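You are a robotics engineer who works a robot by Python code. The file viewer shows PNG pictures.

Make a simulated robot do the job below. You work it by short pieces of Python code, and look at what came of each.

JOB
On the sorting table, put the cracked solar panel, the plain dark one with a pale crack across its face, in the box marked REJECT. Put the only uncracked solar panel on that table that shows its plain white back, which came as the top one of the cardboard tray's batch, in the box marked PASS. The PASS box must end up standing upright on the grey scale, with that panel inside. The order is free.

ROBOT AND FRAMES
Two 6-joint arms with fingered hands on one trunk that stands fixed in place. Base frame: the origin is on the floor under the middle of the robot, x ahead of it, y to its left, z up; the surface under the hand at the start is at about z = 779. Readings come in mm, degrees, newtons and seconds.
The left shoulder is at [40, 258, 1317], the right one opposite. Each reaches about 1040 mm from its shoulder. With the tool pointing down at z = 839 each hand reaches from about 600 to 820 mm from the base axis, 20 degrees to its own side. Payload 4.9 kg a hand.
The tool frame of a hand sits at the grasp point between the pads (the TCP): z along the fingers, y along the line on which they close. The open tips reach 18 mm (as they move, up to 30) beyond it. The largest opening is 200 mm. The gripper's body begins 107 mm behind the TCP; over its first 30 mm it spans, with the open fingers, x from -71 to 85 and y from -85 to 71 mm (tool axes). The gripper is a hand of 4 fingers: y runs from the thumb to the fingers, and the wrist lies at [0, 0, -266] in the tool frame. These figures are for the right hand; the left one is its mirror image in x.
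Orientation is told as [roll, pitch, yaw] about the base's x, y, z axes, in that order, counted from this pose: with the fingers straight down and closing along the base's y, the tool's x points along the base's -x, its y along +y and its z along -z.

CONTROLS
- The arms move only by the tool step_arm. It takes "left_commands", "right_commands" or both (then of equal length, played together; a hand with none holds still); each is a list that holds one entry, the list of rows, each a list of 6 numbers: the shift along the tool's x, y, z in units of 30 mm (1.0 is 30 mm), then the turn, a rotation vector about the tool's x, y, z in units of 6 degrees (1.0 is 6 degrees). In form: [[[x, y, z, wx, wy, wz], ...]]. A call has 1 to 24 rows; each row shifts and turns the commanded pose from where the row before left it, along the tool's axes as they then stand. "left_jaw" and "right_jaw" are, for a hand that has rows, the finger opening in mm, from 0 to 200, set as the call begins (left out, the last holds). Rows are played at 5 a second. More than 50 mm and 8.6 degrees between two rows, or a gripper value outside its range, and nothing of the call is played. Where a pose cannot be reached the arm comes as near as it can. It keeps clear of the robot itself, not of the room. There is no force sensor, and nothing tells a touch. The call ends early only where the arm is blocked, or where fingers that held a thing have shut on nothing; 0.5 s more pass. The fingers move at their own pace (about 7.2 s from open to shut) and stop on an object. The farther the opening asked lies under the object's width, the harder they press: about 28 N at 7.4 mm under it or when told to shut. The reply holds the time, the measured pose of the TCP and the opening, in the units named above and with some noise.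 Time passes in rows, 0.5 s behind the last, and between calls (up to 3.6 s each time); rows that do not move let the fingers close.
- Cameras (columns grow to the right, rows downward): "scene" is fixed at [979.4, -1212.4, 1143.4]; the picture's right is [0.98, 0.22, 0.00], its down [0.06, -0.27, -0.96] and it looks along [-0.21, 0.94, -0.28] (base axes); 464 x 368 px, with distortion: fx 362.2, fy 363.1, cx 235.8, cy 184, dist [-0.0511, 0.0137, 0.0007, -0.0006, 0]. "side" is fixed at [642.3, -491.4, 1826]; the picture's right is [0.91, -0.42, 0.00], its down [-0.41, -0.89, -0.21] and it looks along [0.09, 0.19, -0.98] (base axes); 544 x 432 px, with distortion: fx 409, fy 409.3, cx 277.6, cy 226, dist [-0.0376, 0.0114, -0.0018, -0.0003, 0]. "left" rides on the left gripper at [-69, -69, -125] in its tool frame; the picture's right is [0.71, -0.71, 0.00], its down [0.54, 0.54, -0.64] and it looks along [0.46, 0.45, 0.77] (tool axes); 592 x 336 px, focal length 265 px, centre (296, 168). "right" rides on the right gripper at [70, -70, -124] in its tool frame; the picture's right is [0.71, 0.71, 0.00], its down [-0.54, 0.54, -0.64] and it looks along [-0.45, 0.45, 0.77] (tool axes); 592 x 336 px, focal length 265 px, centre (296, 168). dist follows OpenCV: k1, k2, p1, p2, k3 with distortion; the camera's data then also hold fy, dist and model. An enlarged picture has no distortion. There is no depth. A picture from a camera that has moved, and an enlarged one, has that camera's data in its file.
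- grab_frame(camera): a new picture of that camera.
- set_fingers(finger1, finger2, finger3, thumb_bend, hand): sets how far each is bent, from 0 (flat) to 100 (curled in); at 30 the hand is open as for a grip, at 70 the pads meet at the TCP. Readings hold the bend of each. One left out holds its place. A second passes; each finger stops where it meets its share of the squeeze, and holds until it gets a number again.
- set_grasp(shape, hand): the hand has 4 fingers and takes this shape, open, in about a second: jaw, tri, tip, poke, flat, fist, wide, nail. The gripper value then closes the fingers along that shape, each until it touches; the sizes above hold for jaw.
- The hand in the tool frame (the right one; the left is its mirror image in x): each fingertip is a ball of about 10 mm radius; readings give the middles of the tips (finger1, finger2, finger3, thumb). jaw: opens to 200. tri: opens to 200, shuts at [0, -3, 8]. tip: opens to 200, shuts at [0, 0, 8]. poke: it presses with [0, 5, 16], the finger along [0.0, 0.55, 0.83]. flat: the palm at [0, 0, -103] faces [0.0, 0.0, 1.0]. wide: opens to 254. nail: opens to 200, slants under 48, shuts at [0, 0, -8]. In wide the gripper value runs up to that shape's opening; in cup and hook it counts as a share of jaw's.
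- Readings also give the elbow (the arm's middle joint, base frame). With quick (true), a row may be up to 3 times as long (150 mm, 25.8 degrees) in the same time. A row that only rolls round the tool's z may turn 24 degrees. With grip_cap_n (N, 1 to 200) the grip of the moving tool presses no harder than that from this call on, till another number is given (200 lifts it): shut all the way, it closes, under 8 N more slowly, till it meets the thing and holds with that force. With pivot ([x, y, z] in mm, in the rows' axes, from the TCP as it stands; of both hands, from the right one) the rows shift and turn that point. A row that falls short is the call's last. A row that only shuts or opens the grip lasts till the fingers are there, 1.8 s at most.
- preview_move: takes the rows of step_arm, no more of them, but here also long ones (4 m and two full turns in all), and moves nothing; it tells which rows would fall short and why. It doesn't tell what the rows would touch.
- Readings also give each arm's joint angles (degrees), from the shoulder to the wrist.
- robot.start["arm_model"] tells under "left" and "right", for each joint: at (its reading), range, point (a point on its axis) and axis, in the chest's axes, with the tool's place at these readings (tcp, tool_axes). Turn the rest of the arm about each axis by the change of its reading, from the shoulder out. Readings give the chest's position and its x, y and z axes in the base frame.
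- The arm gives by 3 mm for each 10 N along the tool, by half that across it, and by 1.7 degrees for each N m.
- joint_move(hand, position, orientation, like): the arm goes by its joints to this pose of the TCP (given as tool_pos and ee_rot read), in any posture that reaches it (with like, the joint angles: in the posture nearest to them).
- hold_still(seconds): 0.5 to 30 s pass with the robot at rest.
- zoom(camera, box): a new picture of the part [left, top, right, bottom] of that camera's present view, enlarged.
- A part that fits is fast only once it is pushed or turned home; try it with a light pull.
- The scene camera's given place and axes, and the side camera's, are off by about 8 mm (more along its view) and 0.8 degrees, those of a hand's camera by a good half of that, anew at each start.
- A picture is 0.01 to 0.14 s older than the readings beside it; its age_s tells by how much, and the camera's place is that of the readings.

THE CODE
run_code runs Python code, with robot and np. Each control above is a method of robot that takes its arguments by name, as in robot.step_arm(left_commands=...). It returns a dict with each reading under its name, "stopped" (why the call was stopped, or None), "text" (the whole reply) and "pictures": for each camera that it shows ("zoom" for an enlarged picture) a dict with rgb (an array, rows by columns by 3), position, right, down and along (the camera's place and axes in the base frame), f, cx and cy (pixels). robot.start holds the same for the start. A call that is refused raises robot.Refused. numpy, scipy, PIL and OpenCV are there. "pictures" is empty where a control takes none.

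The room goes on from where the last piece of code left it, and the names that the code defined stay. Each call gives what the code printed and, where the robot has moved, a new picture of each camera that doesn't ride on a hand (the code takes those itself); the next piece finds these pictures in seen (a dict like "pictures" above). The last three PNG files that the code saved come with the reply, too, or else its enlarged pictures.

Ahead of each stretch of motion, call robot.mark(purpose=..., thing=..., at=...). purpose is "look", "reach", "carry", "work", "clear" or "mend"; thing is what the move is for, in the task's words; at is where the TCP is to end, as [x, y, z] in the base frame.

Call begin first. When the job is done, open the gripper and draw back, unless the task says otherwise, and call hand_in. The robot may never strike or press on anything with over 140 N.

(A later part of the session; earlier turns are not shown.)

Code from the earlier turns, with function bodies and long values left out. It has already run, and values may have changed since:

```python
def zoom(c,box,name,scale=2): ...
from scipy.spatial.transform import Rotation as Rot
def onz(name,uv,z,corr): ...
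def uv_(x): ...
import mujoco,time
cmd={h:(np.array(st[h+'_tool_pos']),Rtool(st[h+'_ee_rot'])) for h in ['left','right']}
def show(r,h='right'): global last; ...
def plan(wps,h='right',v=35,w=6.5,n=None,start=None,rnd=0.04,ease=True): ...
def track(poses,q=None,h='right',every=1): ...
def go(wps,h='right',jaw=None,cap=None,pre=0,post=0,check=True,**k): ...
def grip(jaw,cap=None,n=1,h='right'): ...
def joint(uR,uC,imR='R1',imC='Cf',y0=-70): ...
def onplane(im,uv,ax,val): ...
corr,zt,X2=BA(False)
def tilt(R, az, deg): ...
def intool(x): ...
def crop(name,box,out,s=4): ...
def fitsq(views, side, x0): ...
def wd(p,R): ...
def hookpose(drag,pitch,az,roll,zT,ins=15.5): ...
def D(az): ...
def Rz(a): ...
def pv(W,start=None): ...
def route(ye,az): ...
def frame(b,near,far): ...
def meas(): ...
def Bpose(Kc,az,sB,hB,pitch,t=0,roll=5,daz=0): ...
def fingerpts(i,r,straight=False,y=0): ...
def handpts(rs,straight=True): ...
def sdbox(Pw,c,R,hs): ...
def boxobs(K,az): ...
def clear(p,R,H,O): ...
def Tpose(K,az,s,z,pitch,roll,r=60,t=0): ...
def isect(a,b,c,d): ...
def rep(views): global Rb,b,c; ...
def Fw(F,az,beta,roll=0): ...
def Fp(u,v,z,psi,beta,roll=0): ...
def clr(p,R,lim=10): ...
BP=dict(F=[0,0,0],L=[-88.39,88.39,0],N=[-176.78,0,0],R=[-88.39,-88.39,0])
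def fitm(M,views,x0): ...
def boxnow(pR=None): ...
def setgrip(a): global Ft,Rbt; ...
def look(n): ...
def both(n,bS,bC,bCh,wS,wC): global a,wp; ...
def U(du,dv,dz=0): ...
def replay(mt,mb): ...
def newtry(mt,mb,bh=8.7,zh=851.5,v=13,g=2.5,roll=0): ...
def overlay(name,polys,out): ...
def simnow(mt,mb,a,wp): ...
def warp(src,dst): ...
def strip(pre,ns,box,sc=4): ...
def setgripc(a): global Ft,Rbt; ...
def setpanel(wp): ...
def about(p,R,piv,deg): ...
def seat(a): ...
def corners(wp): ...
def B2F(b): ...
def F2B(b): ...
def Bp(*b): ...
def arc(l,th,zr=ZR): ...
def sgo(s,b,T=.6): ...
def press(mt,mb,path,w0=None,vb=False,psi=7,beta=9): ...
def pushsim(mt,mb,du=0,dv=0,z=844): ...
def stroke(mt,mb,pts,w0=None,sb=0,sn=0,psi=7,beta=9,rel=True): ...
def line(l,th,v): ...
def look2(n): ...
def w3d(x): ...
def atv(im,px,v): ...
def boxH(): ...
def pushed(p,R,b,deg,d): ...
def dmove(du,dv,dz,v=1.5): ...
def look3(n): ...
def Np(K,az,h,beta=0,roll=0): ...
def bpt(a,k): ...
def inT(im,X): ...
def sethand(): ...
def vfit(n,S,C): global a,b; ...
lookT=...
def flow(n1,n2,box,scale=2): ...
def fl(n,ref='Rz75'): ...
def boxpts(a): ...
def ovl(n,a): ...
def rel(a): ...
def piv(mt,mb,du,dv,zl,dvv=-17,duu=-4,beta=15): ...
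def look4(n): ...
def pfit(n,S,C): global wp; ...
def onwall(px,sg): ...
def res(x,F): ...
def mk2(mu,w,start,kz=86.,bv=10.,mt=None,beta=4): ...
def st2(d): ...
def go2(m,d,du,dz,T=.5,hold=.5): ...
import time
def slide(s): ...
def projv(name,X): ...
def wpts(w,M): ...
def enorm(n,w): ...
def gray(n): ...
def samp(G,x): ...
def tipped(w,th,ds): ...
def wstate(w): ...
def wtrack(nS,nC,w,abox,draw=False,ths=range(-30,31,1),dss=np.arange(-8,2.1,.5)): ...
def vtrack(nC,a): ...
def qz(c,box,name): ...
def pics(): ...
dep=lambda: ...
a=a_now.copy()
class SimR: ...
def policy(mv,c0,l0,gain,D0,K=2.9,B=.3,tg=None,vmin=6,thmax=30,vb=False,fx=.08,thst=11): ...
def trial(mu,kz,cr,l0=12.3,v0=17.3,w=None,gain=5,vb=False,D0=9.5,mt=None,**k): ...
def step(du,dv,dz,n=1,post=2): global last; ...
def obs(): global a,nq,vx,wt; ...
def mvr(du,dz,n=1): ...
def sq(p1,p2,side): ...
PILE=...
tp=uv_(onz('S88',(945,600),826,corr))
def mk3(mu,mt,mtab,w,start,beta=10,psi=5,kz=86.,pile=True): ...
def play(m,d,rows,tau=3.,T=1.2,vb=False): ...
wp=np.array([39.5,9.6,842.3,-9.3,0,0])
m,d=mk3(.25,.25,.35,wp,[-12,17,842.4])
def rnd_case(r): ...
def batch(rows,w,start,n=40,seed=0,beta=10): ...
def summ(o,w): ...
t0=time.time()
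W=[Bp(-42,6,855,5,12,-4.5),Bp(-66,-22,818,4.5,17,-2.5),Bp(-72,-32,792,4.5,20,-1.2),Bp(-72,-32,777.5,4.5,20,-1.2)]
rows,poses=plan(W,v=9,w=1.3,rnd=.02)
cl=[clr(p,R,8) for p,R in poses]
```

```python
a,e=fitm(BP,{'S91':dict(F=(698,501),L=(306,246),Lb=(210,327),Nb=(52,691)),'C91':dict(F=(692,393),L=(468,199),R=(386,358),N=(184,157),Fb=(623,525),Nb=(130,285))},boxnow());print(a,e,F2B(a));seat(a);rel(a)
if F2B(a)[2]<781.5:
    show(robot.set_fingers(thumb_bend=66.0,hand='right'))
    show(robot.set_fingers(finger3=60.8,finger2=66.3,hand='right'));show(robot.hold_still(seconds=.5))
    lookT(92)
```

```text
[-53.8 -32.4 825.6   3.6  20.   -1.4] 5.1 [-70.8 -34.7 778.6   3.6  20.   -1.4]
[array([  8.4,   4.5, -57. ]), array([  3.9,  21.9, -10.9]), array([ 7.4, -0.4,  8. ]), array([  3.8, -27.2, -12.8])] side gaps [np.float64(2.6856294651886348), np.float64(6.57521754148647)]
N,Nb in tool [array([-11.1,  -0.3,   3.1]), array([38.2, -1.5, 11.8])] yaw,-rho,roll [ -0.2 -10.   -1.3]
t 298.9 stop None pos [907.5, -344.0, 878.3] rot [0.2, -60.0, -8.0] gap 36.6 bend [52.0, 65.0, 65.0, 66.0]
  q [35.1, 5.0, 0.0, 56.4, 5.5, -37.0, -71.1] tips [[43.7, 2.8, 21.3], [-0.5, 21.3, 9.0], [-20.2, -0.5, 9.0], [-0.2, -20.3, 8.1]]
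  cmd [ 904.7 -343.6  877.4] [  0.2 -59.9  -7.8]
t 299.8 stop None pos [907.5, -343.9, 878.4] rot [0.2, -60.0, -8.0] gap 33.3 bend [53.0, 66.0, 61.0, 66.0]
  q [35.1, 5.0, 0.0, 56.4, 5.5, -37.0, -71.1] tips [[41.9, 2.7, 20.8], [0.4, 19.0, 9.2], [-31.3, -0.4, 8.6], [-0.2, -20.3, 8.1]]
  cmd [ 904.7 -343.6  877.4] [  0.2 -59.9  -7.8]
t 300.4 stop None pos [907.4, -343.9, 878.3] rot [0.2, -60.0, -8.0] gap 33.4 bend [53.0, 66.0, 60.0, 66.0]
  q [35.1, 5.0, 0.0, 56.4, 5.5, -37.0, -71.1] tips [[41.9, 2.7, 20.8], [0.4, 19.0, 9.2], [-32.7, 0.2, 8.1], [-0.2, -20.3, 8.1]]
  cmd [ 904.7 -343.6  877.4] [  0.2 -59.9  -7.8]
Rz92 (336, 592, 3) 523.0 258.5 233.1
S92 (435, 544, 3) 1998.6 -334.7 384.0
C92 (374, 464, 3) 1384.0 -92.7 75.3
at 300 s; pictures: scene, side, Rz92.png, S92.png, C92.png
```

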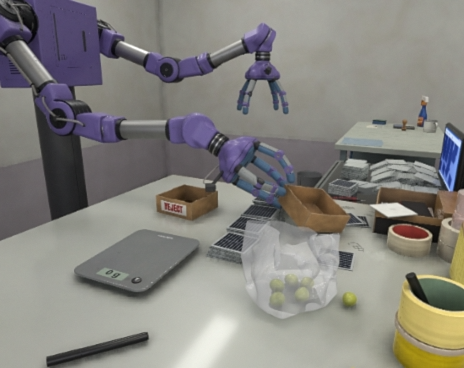

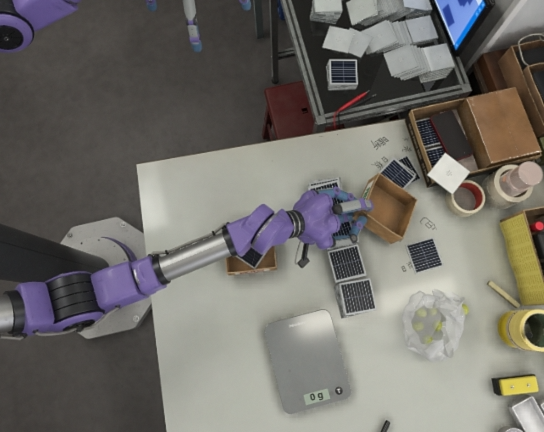

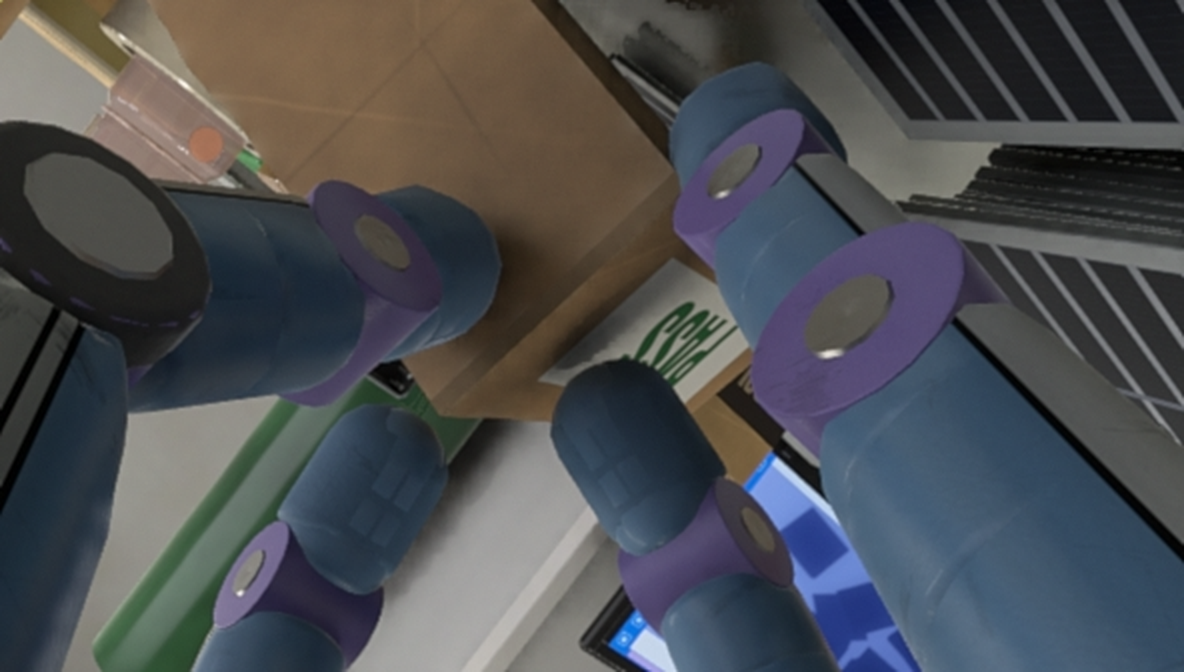

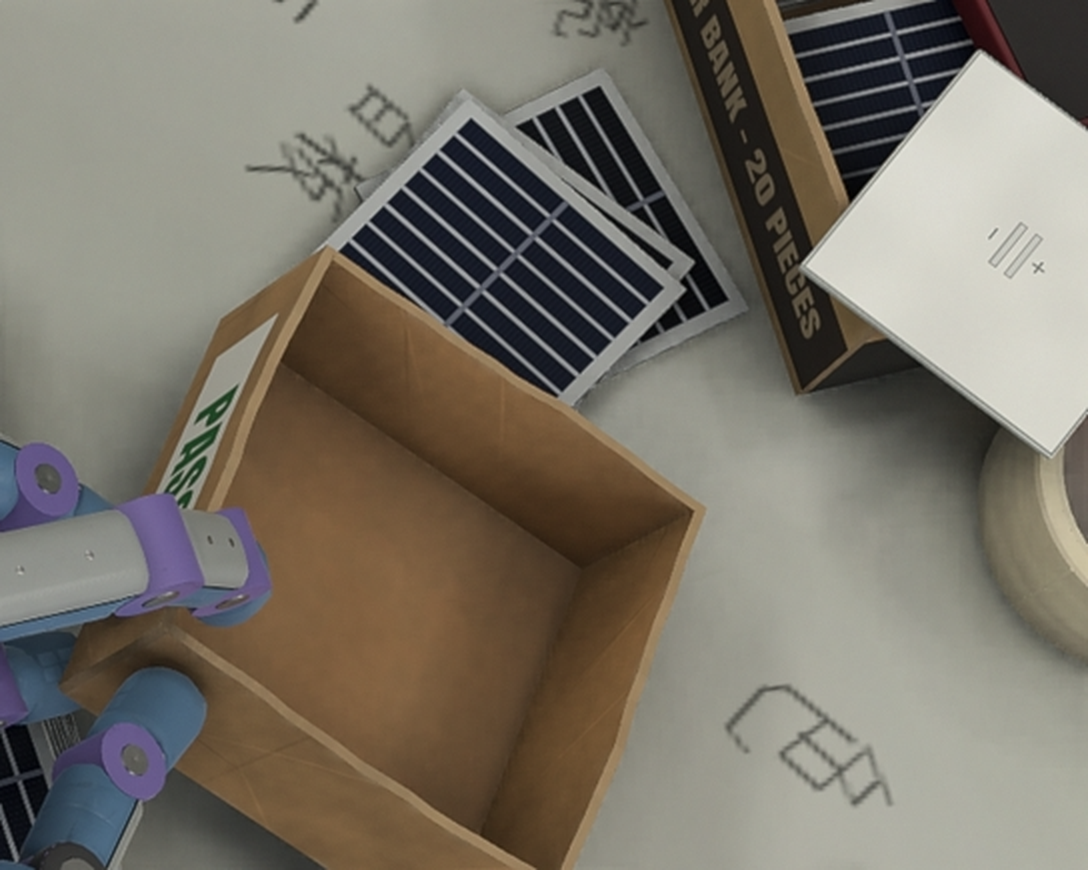

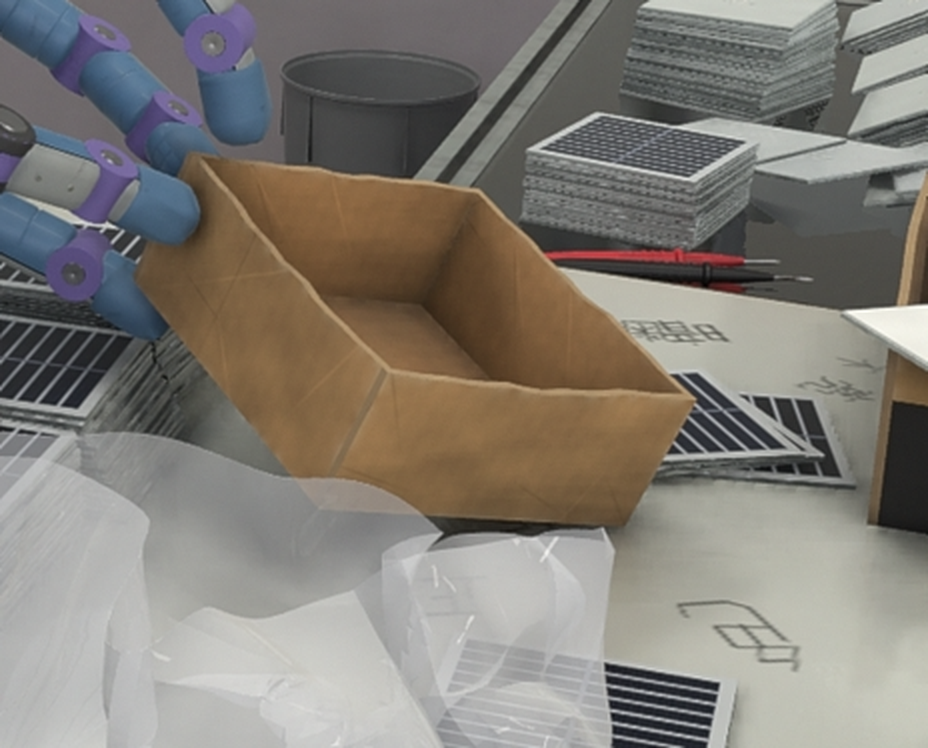

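```python
a,e=fitm(BP,{'S92':dict(F=(707,509),L=(328,244),Lb=(219,321),Nb=(59,687)),'C92':dict(F=(696,399),L=(479,188),R=(388,370),N=(189,152),Fb=(626,526),Nb=(136,279))},a);print(a,e,F2B(a));seat(a);rel(a)
zoom('scene',[268,166,312,210],'Cg92');zoom('right',[250,95,340,185],'Rg92');ovl('Cg92',a);ovl('Rg92',a);ovl('Rz92',a)
```

```text
[-52.2 -34.7 824.9   3.6  21.1   1.2] 3.8 [-70.2 -34.8 778.3   3.6  21.1   1.2]
[array([  7.5,   4.2, -58.1]), array([  2.4,  21.4, -15.7]), array([ 6.5,  3.3, 17.6]), array([  1.5, -17.9, -14.1])] side gaps [np.float64(3.4230429169953567), np.float64(1.5683962385085248)]
N,Nb in tool [array([-14.3,  -2.7,   4.4]), array([35.1, -1.7, 12.2])] yaw,-rho,roll [-0.2 -8.9  1.2]
Cg92 (374, 464, 3) 3082.2 -230.2 152.9
Rg92 (336, 592, 3) 989.4 299.7 272.5
at 300 s; pictures: Cg92o.png, Rg92o.png, Rz92o.png
```

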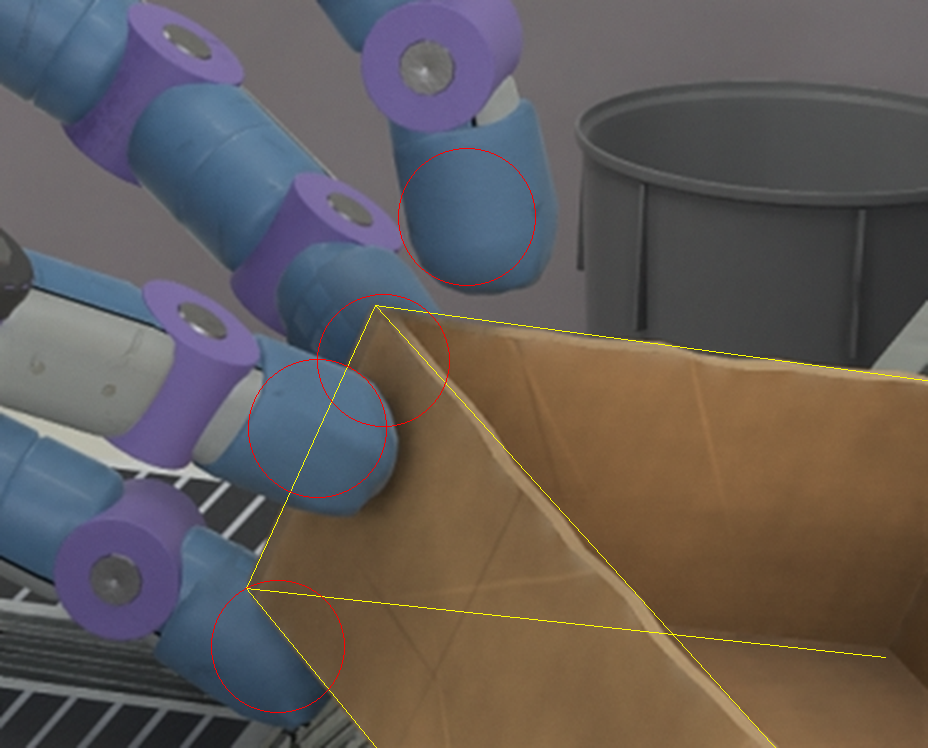

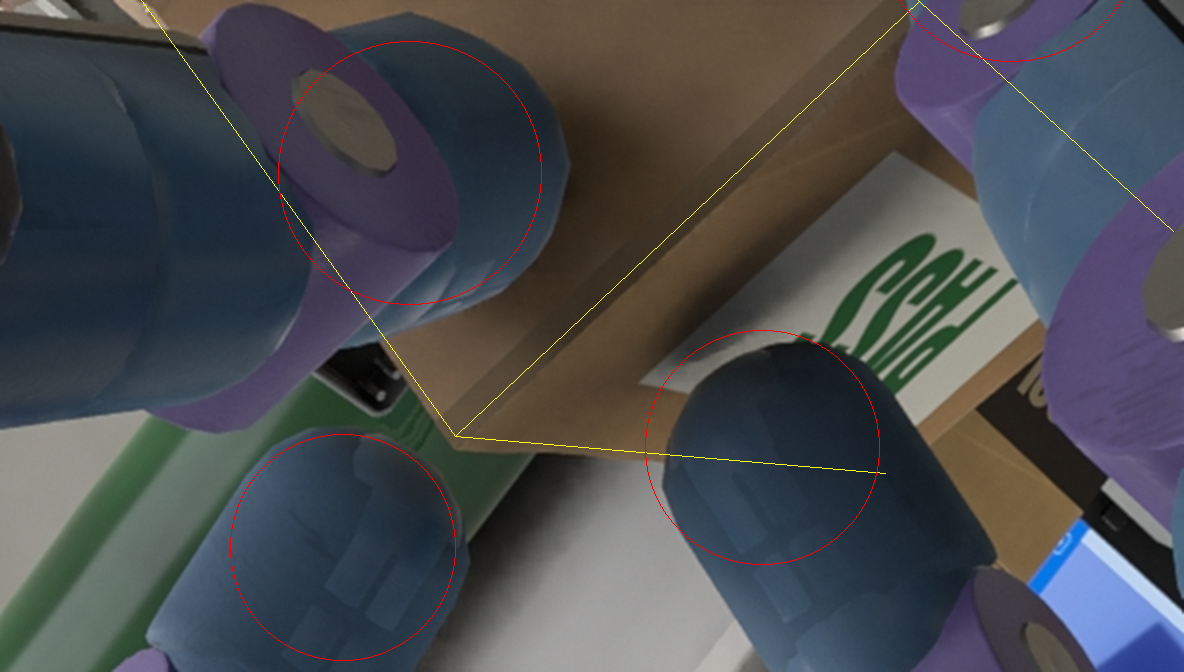

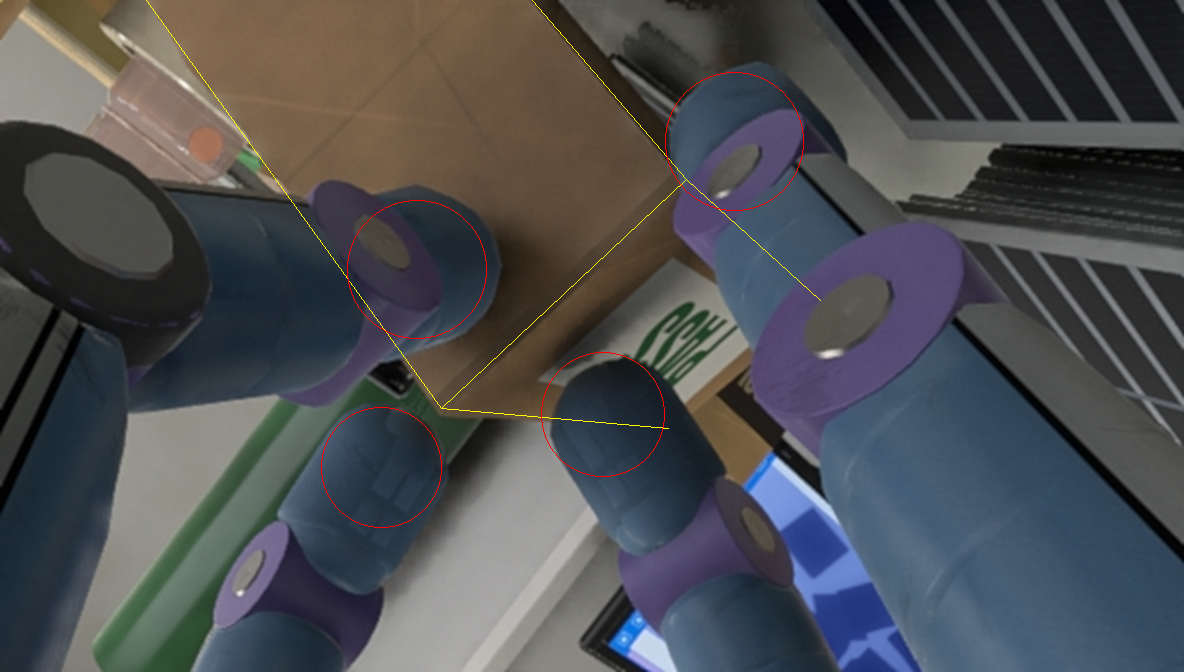

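```python
show(robot.set_fingers(thumb_bend=65.35,hand='right'))
lookT(93)
```

```text
t 301.3 stop None pos [907.4, -343.9, 878.3] rot [0.2, -60.0, -8.0] gap 34.6 bend [53.0, 66.0, 60.0, 65.0]
  q [35.1, 5.0, 0.0, 56.4, 5.5, -37.0, -71.0] tips [[41.9, 2.7, 20.8], [0.4, 19.0, 9.2], [-32.7, 0.2, 8.1], [-0.7, -21.2, 8.2]]
  cmd [ 904.7 -343.6  877.4] [  0.2 -59.9  -7.8]
Rz93 (336, 592, 3) 523.0 258.5 233.1
S93 (435, 544, 3) 1998.6 -334.7 384.0
C93 (374, 464, 3) 1384.0 -92.7 75.3
at 301 s; pictures: scene, side, Rz93.png, S93.png, C93.png
```

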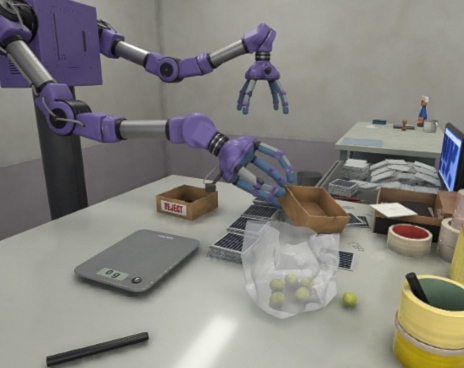

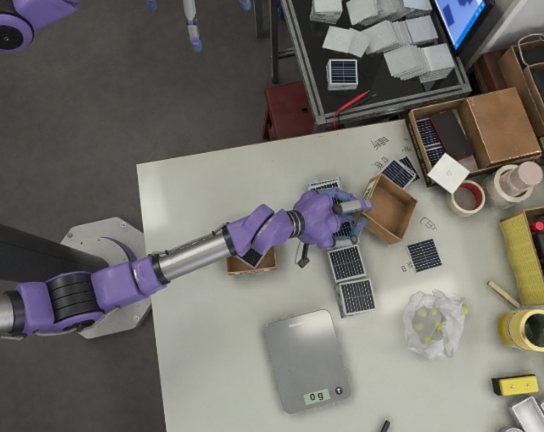

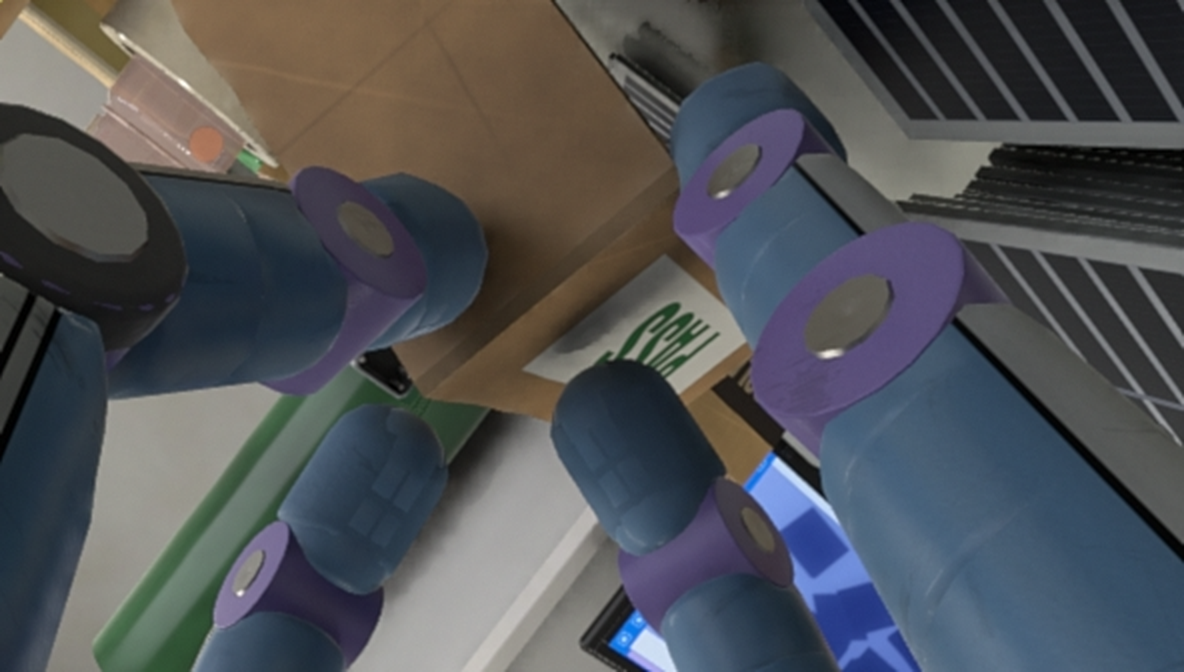

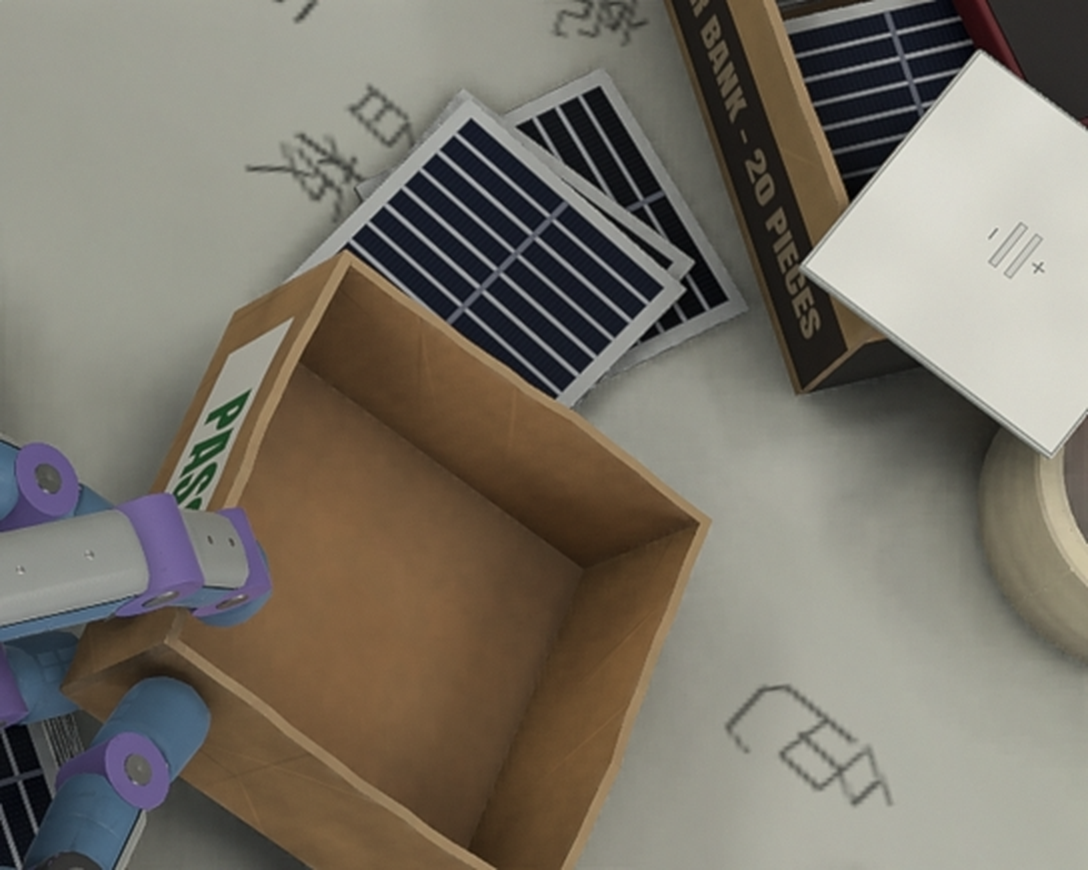

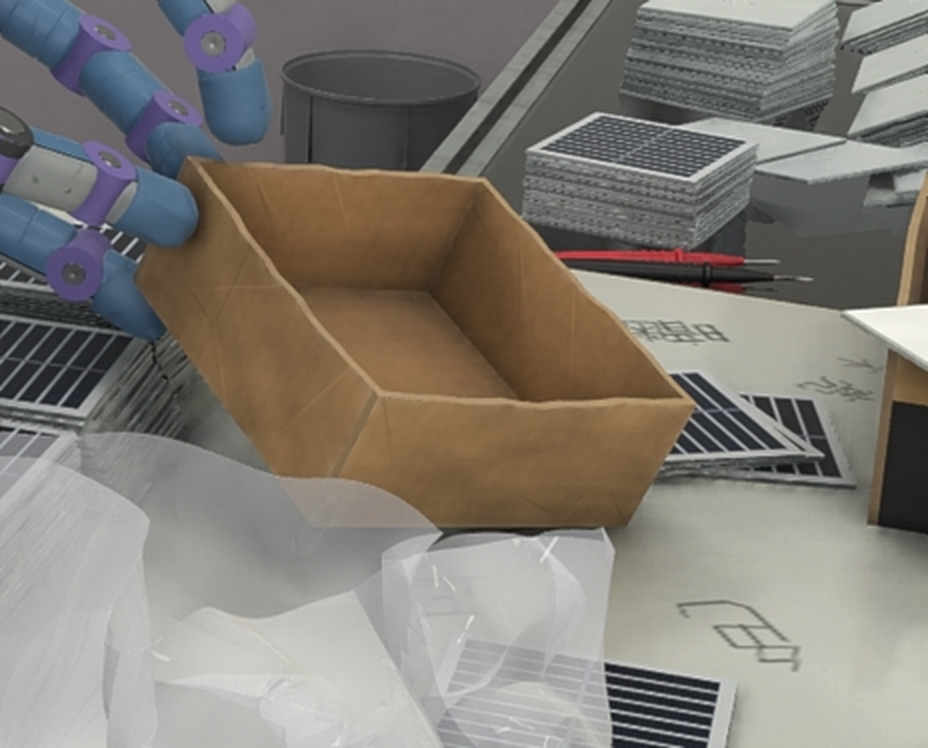

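```python
a,e=fitm(BP,{'S93':dict(F=(712,521),L=(345,249),Lb=(231,315),Nb=(61,690),N=(164,641)),'C93':dict(F=(694,405),L=(484,179),R=(377,394),N=(188,157),Fb=(626,527),Nb=(136,280))},a);print(a,e,F2B(a));seat(a);rel(a)
zoom('side',[350,195,385,230],'Sg93');ovl('Sg93',a);ovl('Rz93',a)
```

```text
[-51.9 -38.1 824.2   3.8  21.1   5.1] 4.4 [-70.1 -34.9 777.8   3.8  21.1   5.1]
[array([  7.2,   4.2, -58.1]), array([  2.2,  24.2, -16.9]), array([ 6.2,  8.3, 17.5]), array([  1.4, -15.8, -12.2])] side gaps [np.float64(5.563315620667069), np.float64(0.16893285679808479)]
N,Nb in tool [array([-13.8,  -6.6,   4.8]), array([35.4, -2.2, 12.5])] yaw,-rho,roll [-0.  -8.9  5. ]
Sg93 (435, 544, 3) 5067.4 -844.0 384.5
at 301 s; pictures: Sg93.png, Sg93o.png, Rz93o.png
```

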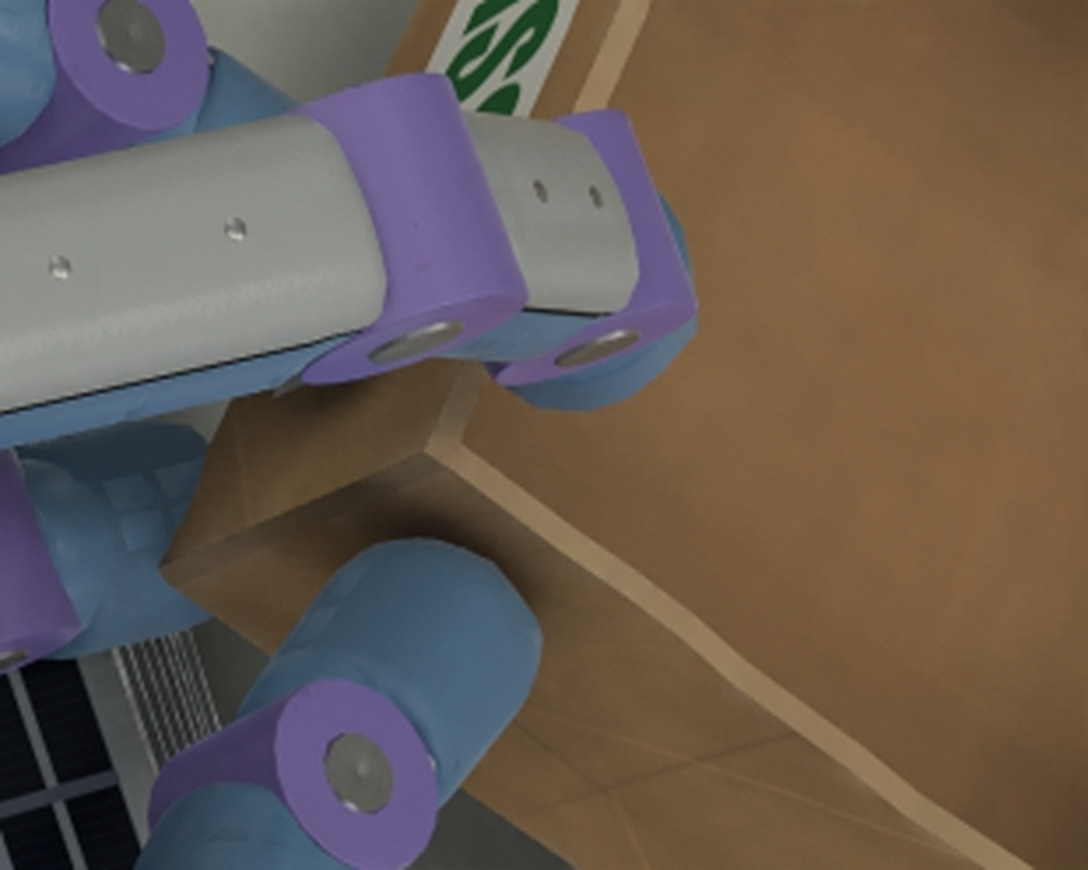

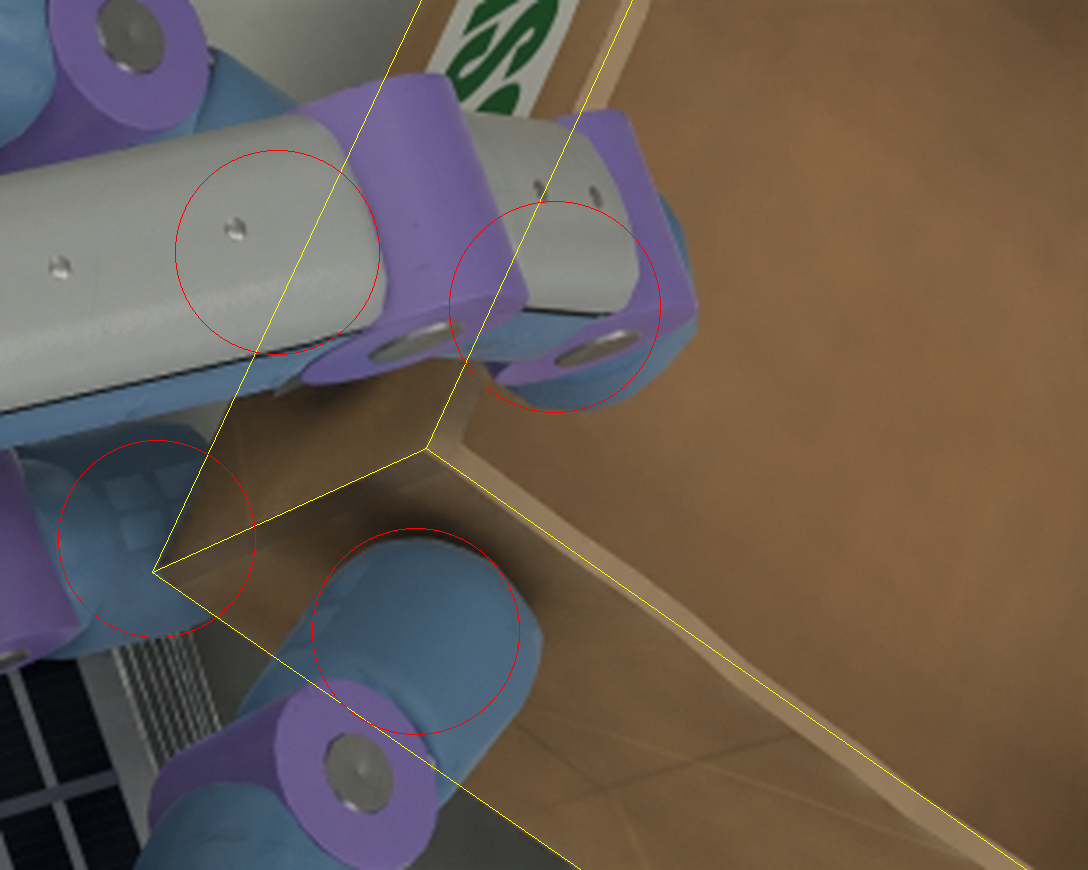

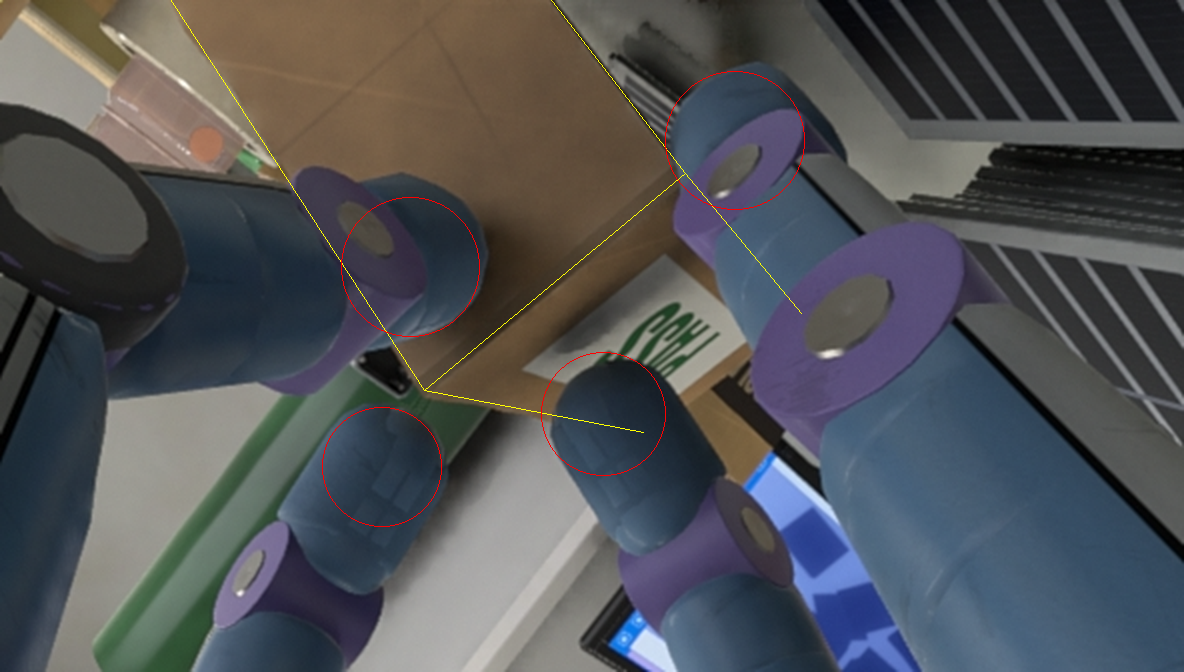

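```python
show(robot.set_fingers(thumb_bend=65.7,hand='right'))
lookT(94)
```

```text
t 302.2 stop None pos [907.4, -343.9, 878.3] rot [0.2, -60.0, -8.0] gap 34.6 bend [53.0, 66.0, 60.0, 65.0]
  q [35.1, 5.0, 0.0, 56.4, 5.5, -37.0, -71.1] tips [[41.9, 2.7, 20.8], [0.4, 19.0, 9.2], [-32.7, 0.2, 8.1], [-0.7, -21.2, 8.2]]
  cmd [ 904.7 -343.6  877.4] [  0.2 -59.9  -7.8]
Rz94 (336, 592, 3) 523.0 258.5 233.1
S94 (435, 544, 3) 1998.6 -334.7 384.0
C94 (374, 464, 3) 1384.0 -92.7 75.3
at 302 s; pictures: scene, side, Rz94.png, S94.png, C94.png
```

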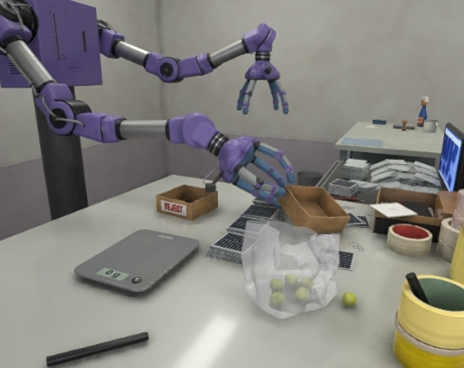

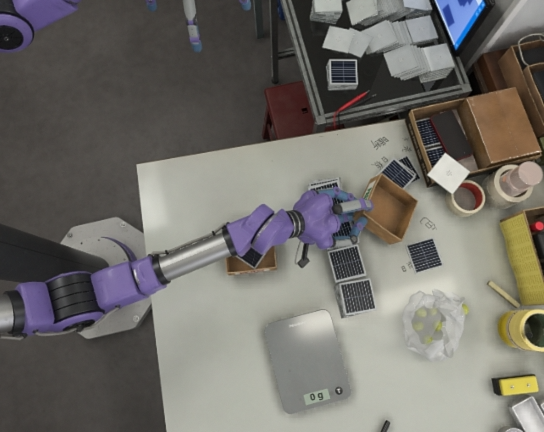

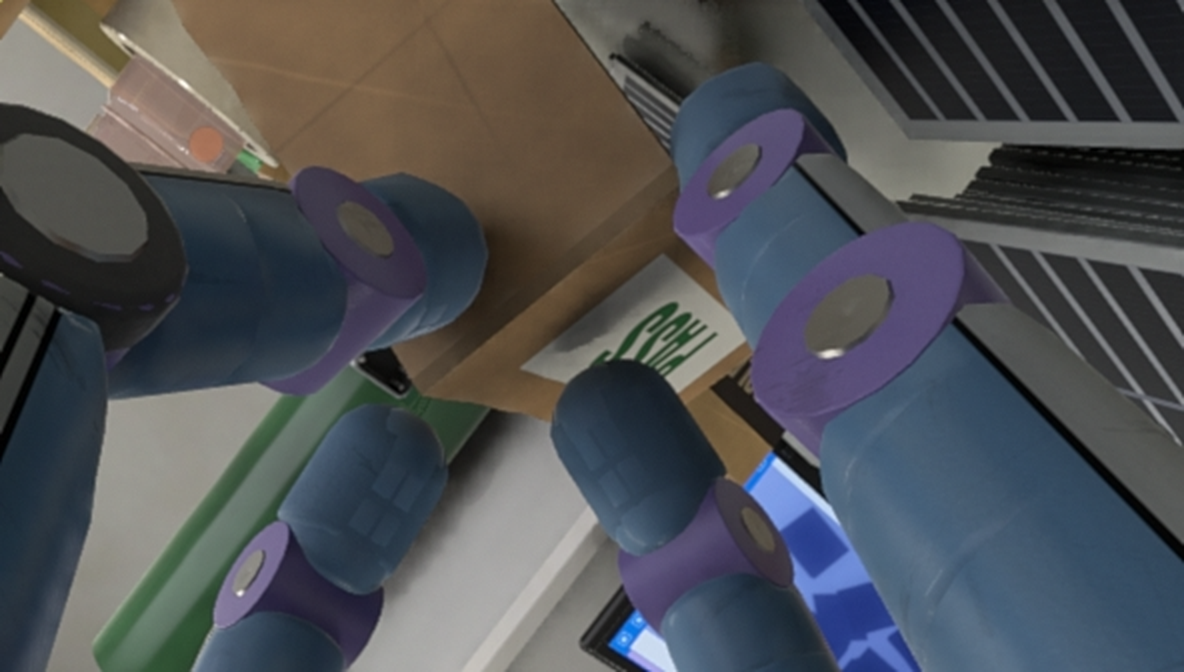

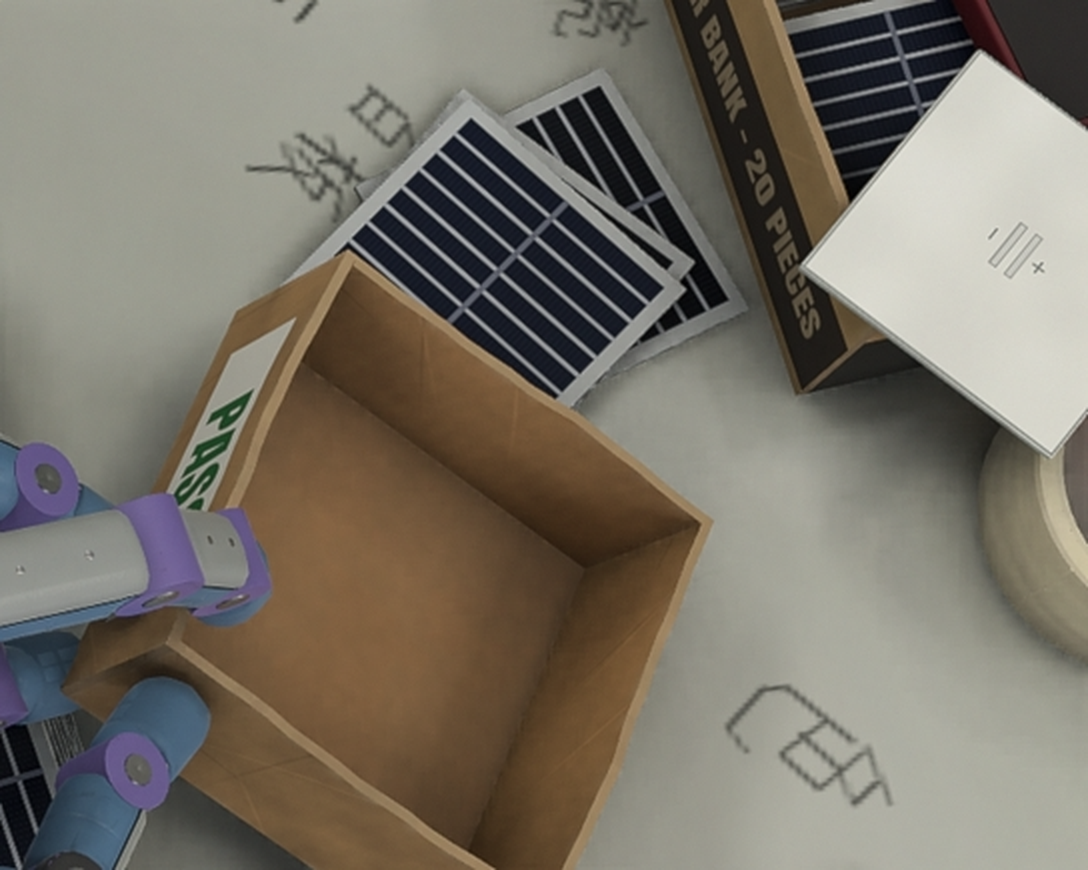

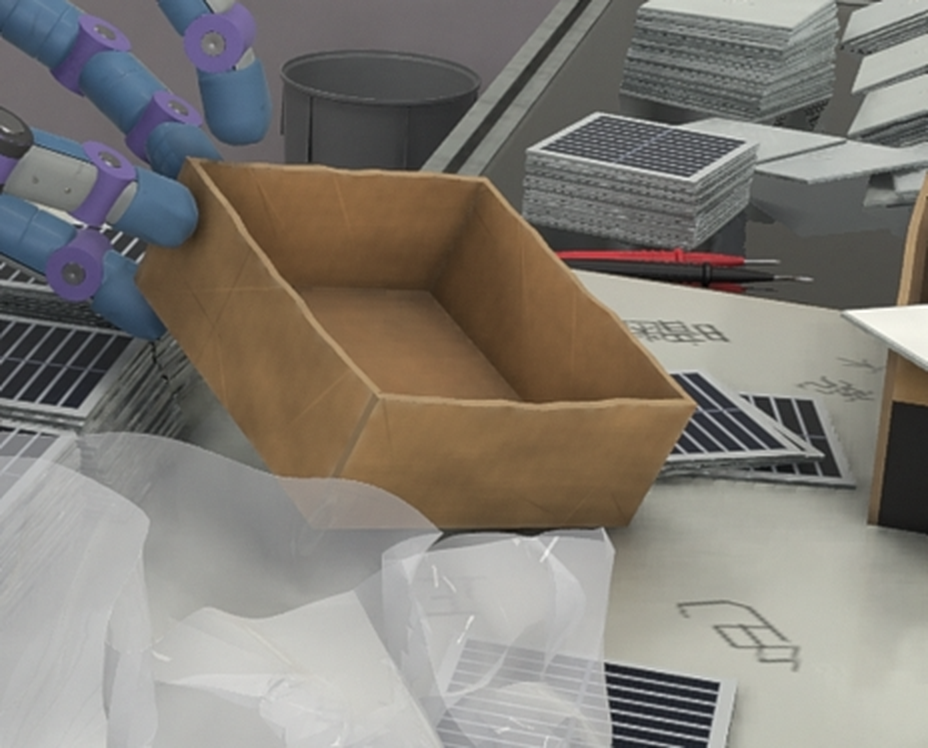

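```python
p,R=about(*cmd['right'],np.array([41,2.7,20.8]),1.6)
go([(p,R)],n=2,cap=28)
lookT(95)
```

```text
t 303.0 stop None pos [907.6, -343.7, 879.0] rot [-0.3, -58.4, -7.5] gap 34.6 bend [53.0, 66.0, 60.0, 65.0]
  q [35.9, 5.0, 0.0, 56.1, 6.6, -39.5, -71.0] tips [[41.9, 2.7, 20.8], [0.4, 19.0, 9.2], [-32.7, 0.2, 8.1], [-0.7, -21.2, 8.2]]
  cmd [ 905.9 -343.8  877.3] [  0.2 -58.3  -7.8]
   ["right joints allow a turn about the tool's z of: [240.0, -100.0]"]
Rz95 (336, 592, 3) 523.0 258.5 233.1
S95 (435, 544, 3) 1998.6 -334.7 384.0
C95 (374, 464, 3) 1384.0 -92.7 75.3
at 303 s; pictures: scene, side, Rz95.png, S95.png, C95.png
```

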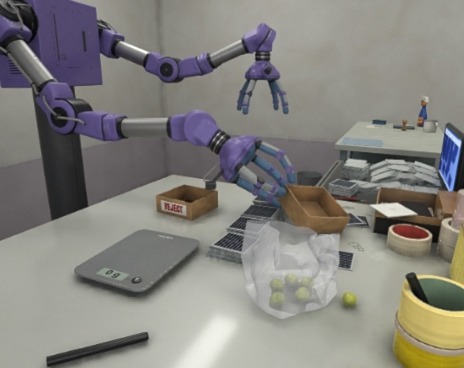

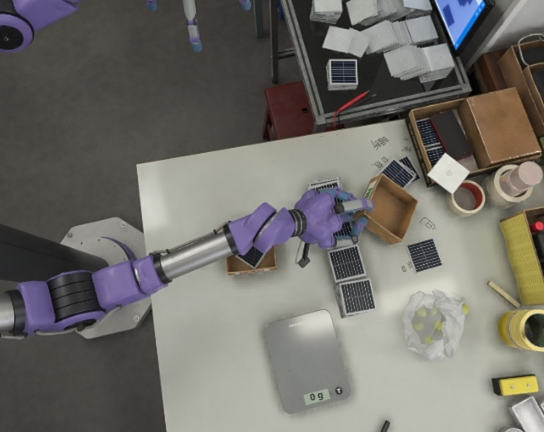

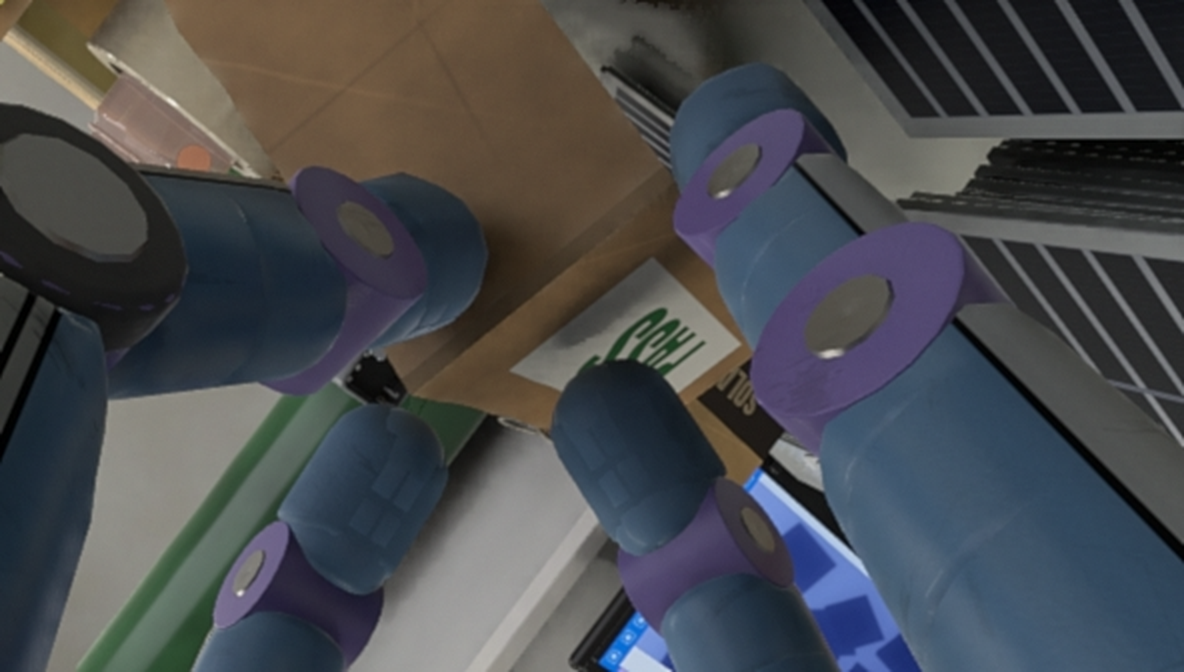

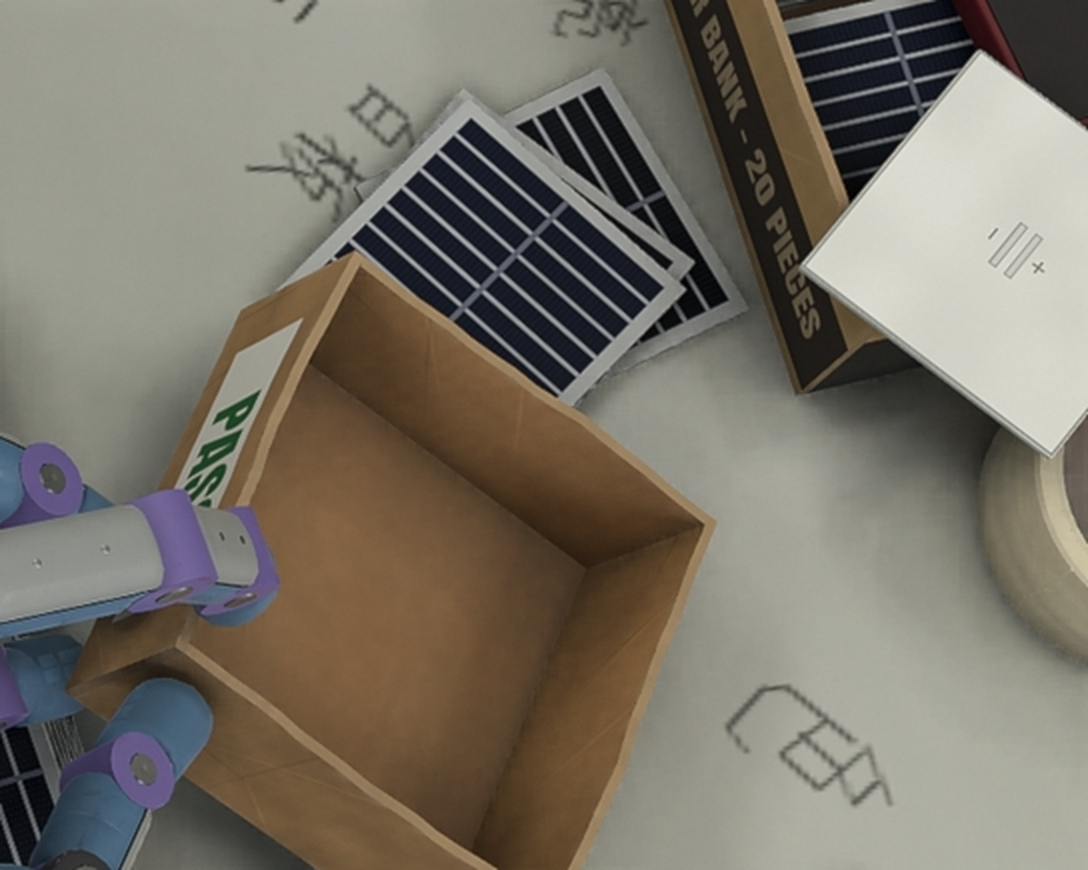

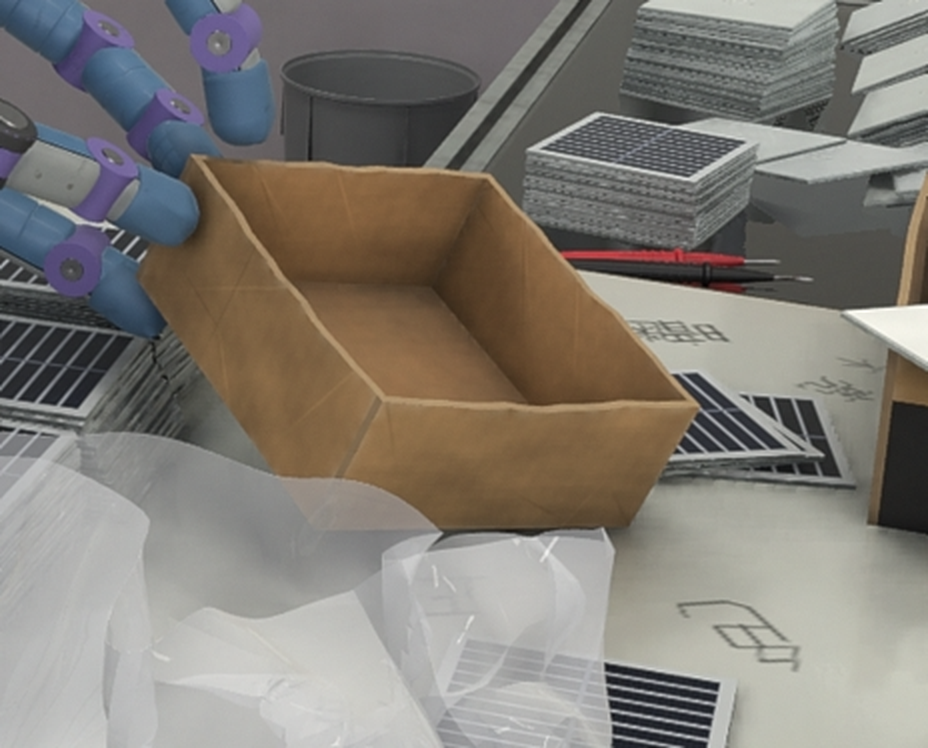

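```python
a,e=fitm(BP,{'S95':dict(F=(718,523),L=(356,250),Lb=(240,311),Nb=(67,692),N=(174,646)),'C95':dict(F=(701,407),L=(490,174),R=(384,399),N=(191,155),Fb=(629,527),Nb=(137,278))},a);print(a,e,F2B(a));seat(a);rel(a)
zoom('side',[350,195,385,230],'Sg95');zoom('scene',[268,172,306,210],'Cg95');ovl('Sg95',a);ovl('Cg95',a);ovl('Rz95',a)
```

```text
[-50.5 -38.9 824.4   4.2  21.4   6.4] 2.4 [-69.  -34.7 778.1   4.2  21.4   6.4]
[array([  5.1,   5. , -59.8]), array([  1.1,  26. , -18.9]), array([ 5.7, 10.9, 15.7]), array([  0. , -13.8, -13.2])] side gaps [np.float64(7.623157198004471), np.float64(-0.22948375078978245)]
N,Nb in tool [array([-15.1,  -8.9,   5.5]), array([33.8, -3.4, 14.3])] yaw,-rho,roll [  0.4 -10.2   6.3]
Sg95 (435, 544, 3) 5067.4 -844.0 384.5
Cg95 (374, 464, 3) 3563.8 -272.9 118.4
at 303 s; pictures: Sg95o.png, Cg95o.png, Rz95o.png
```

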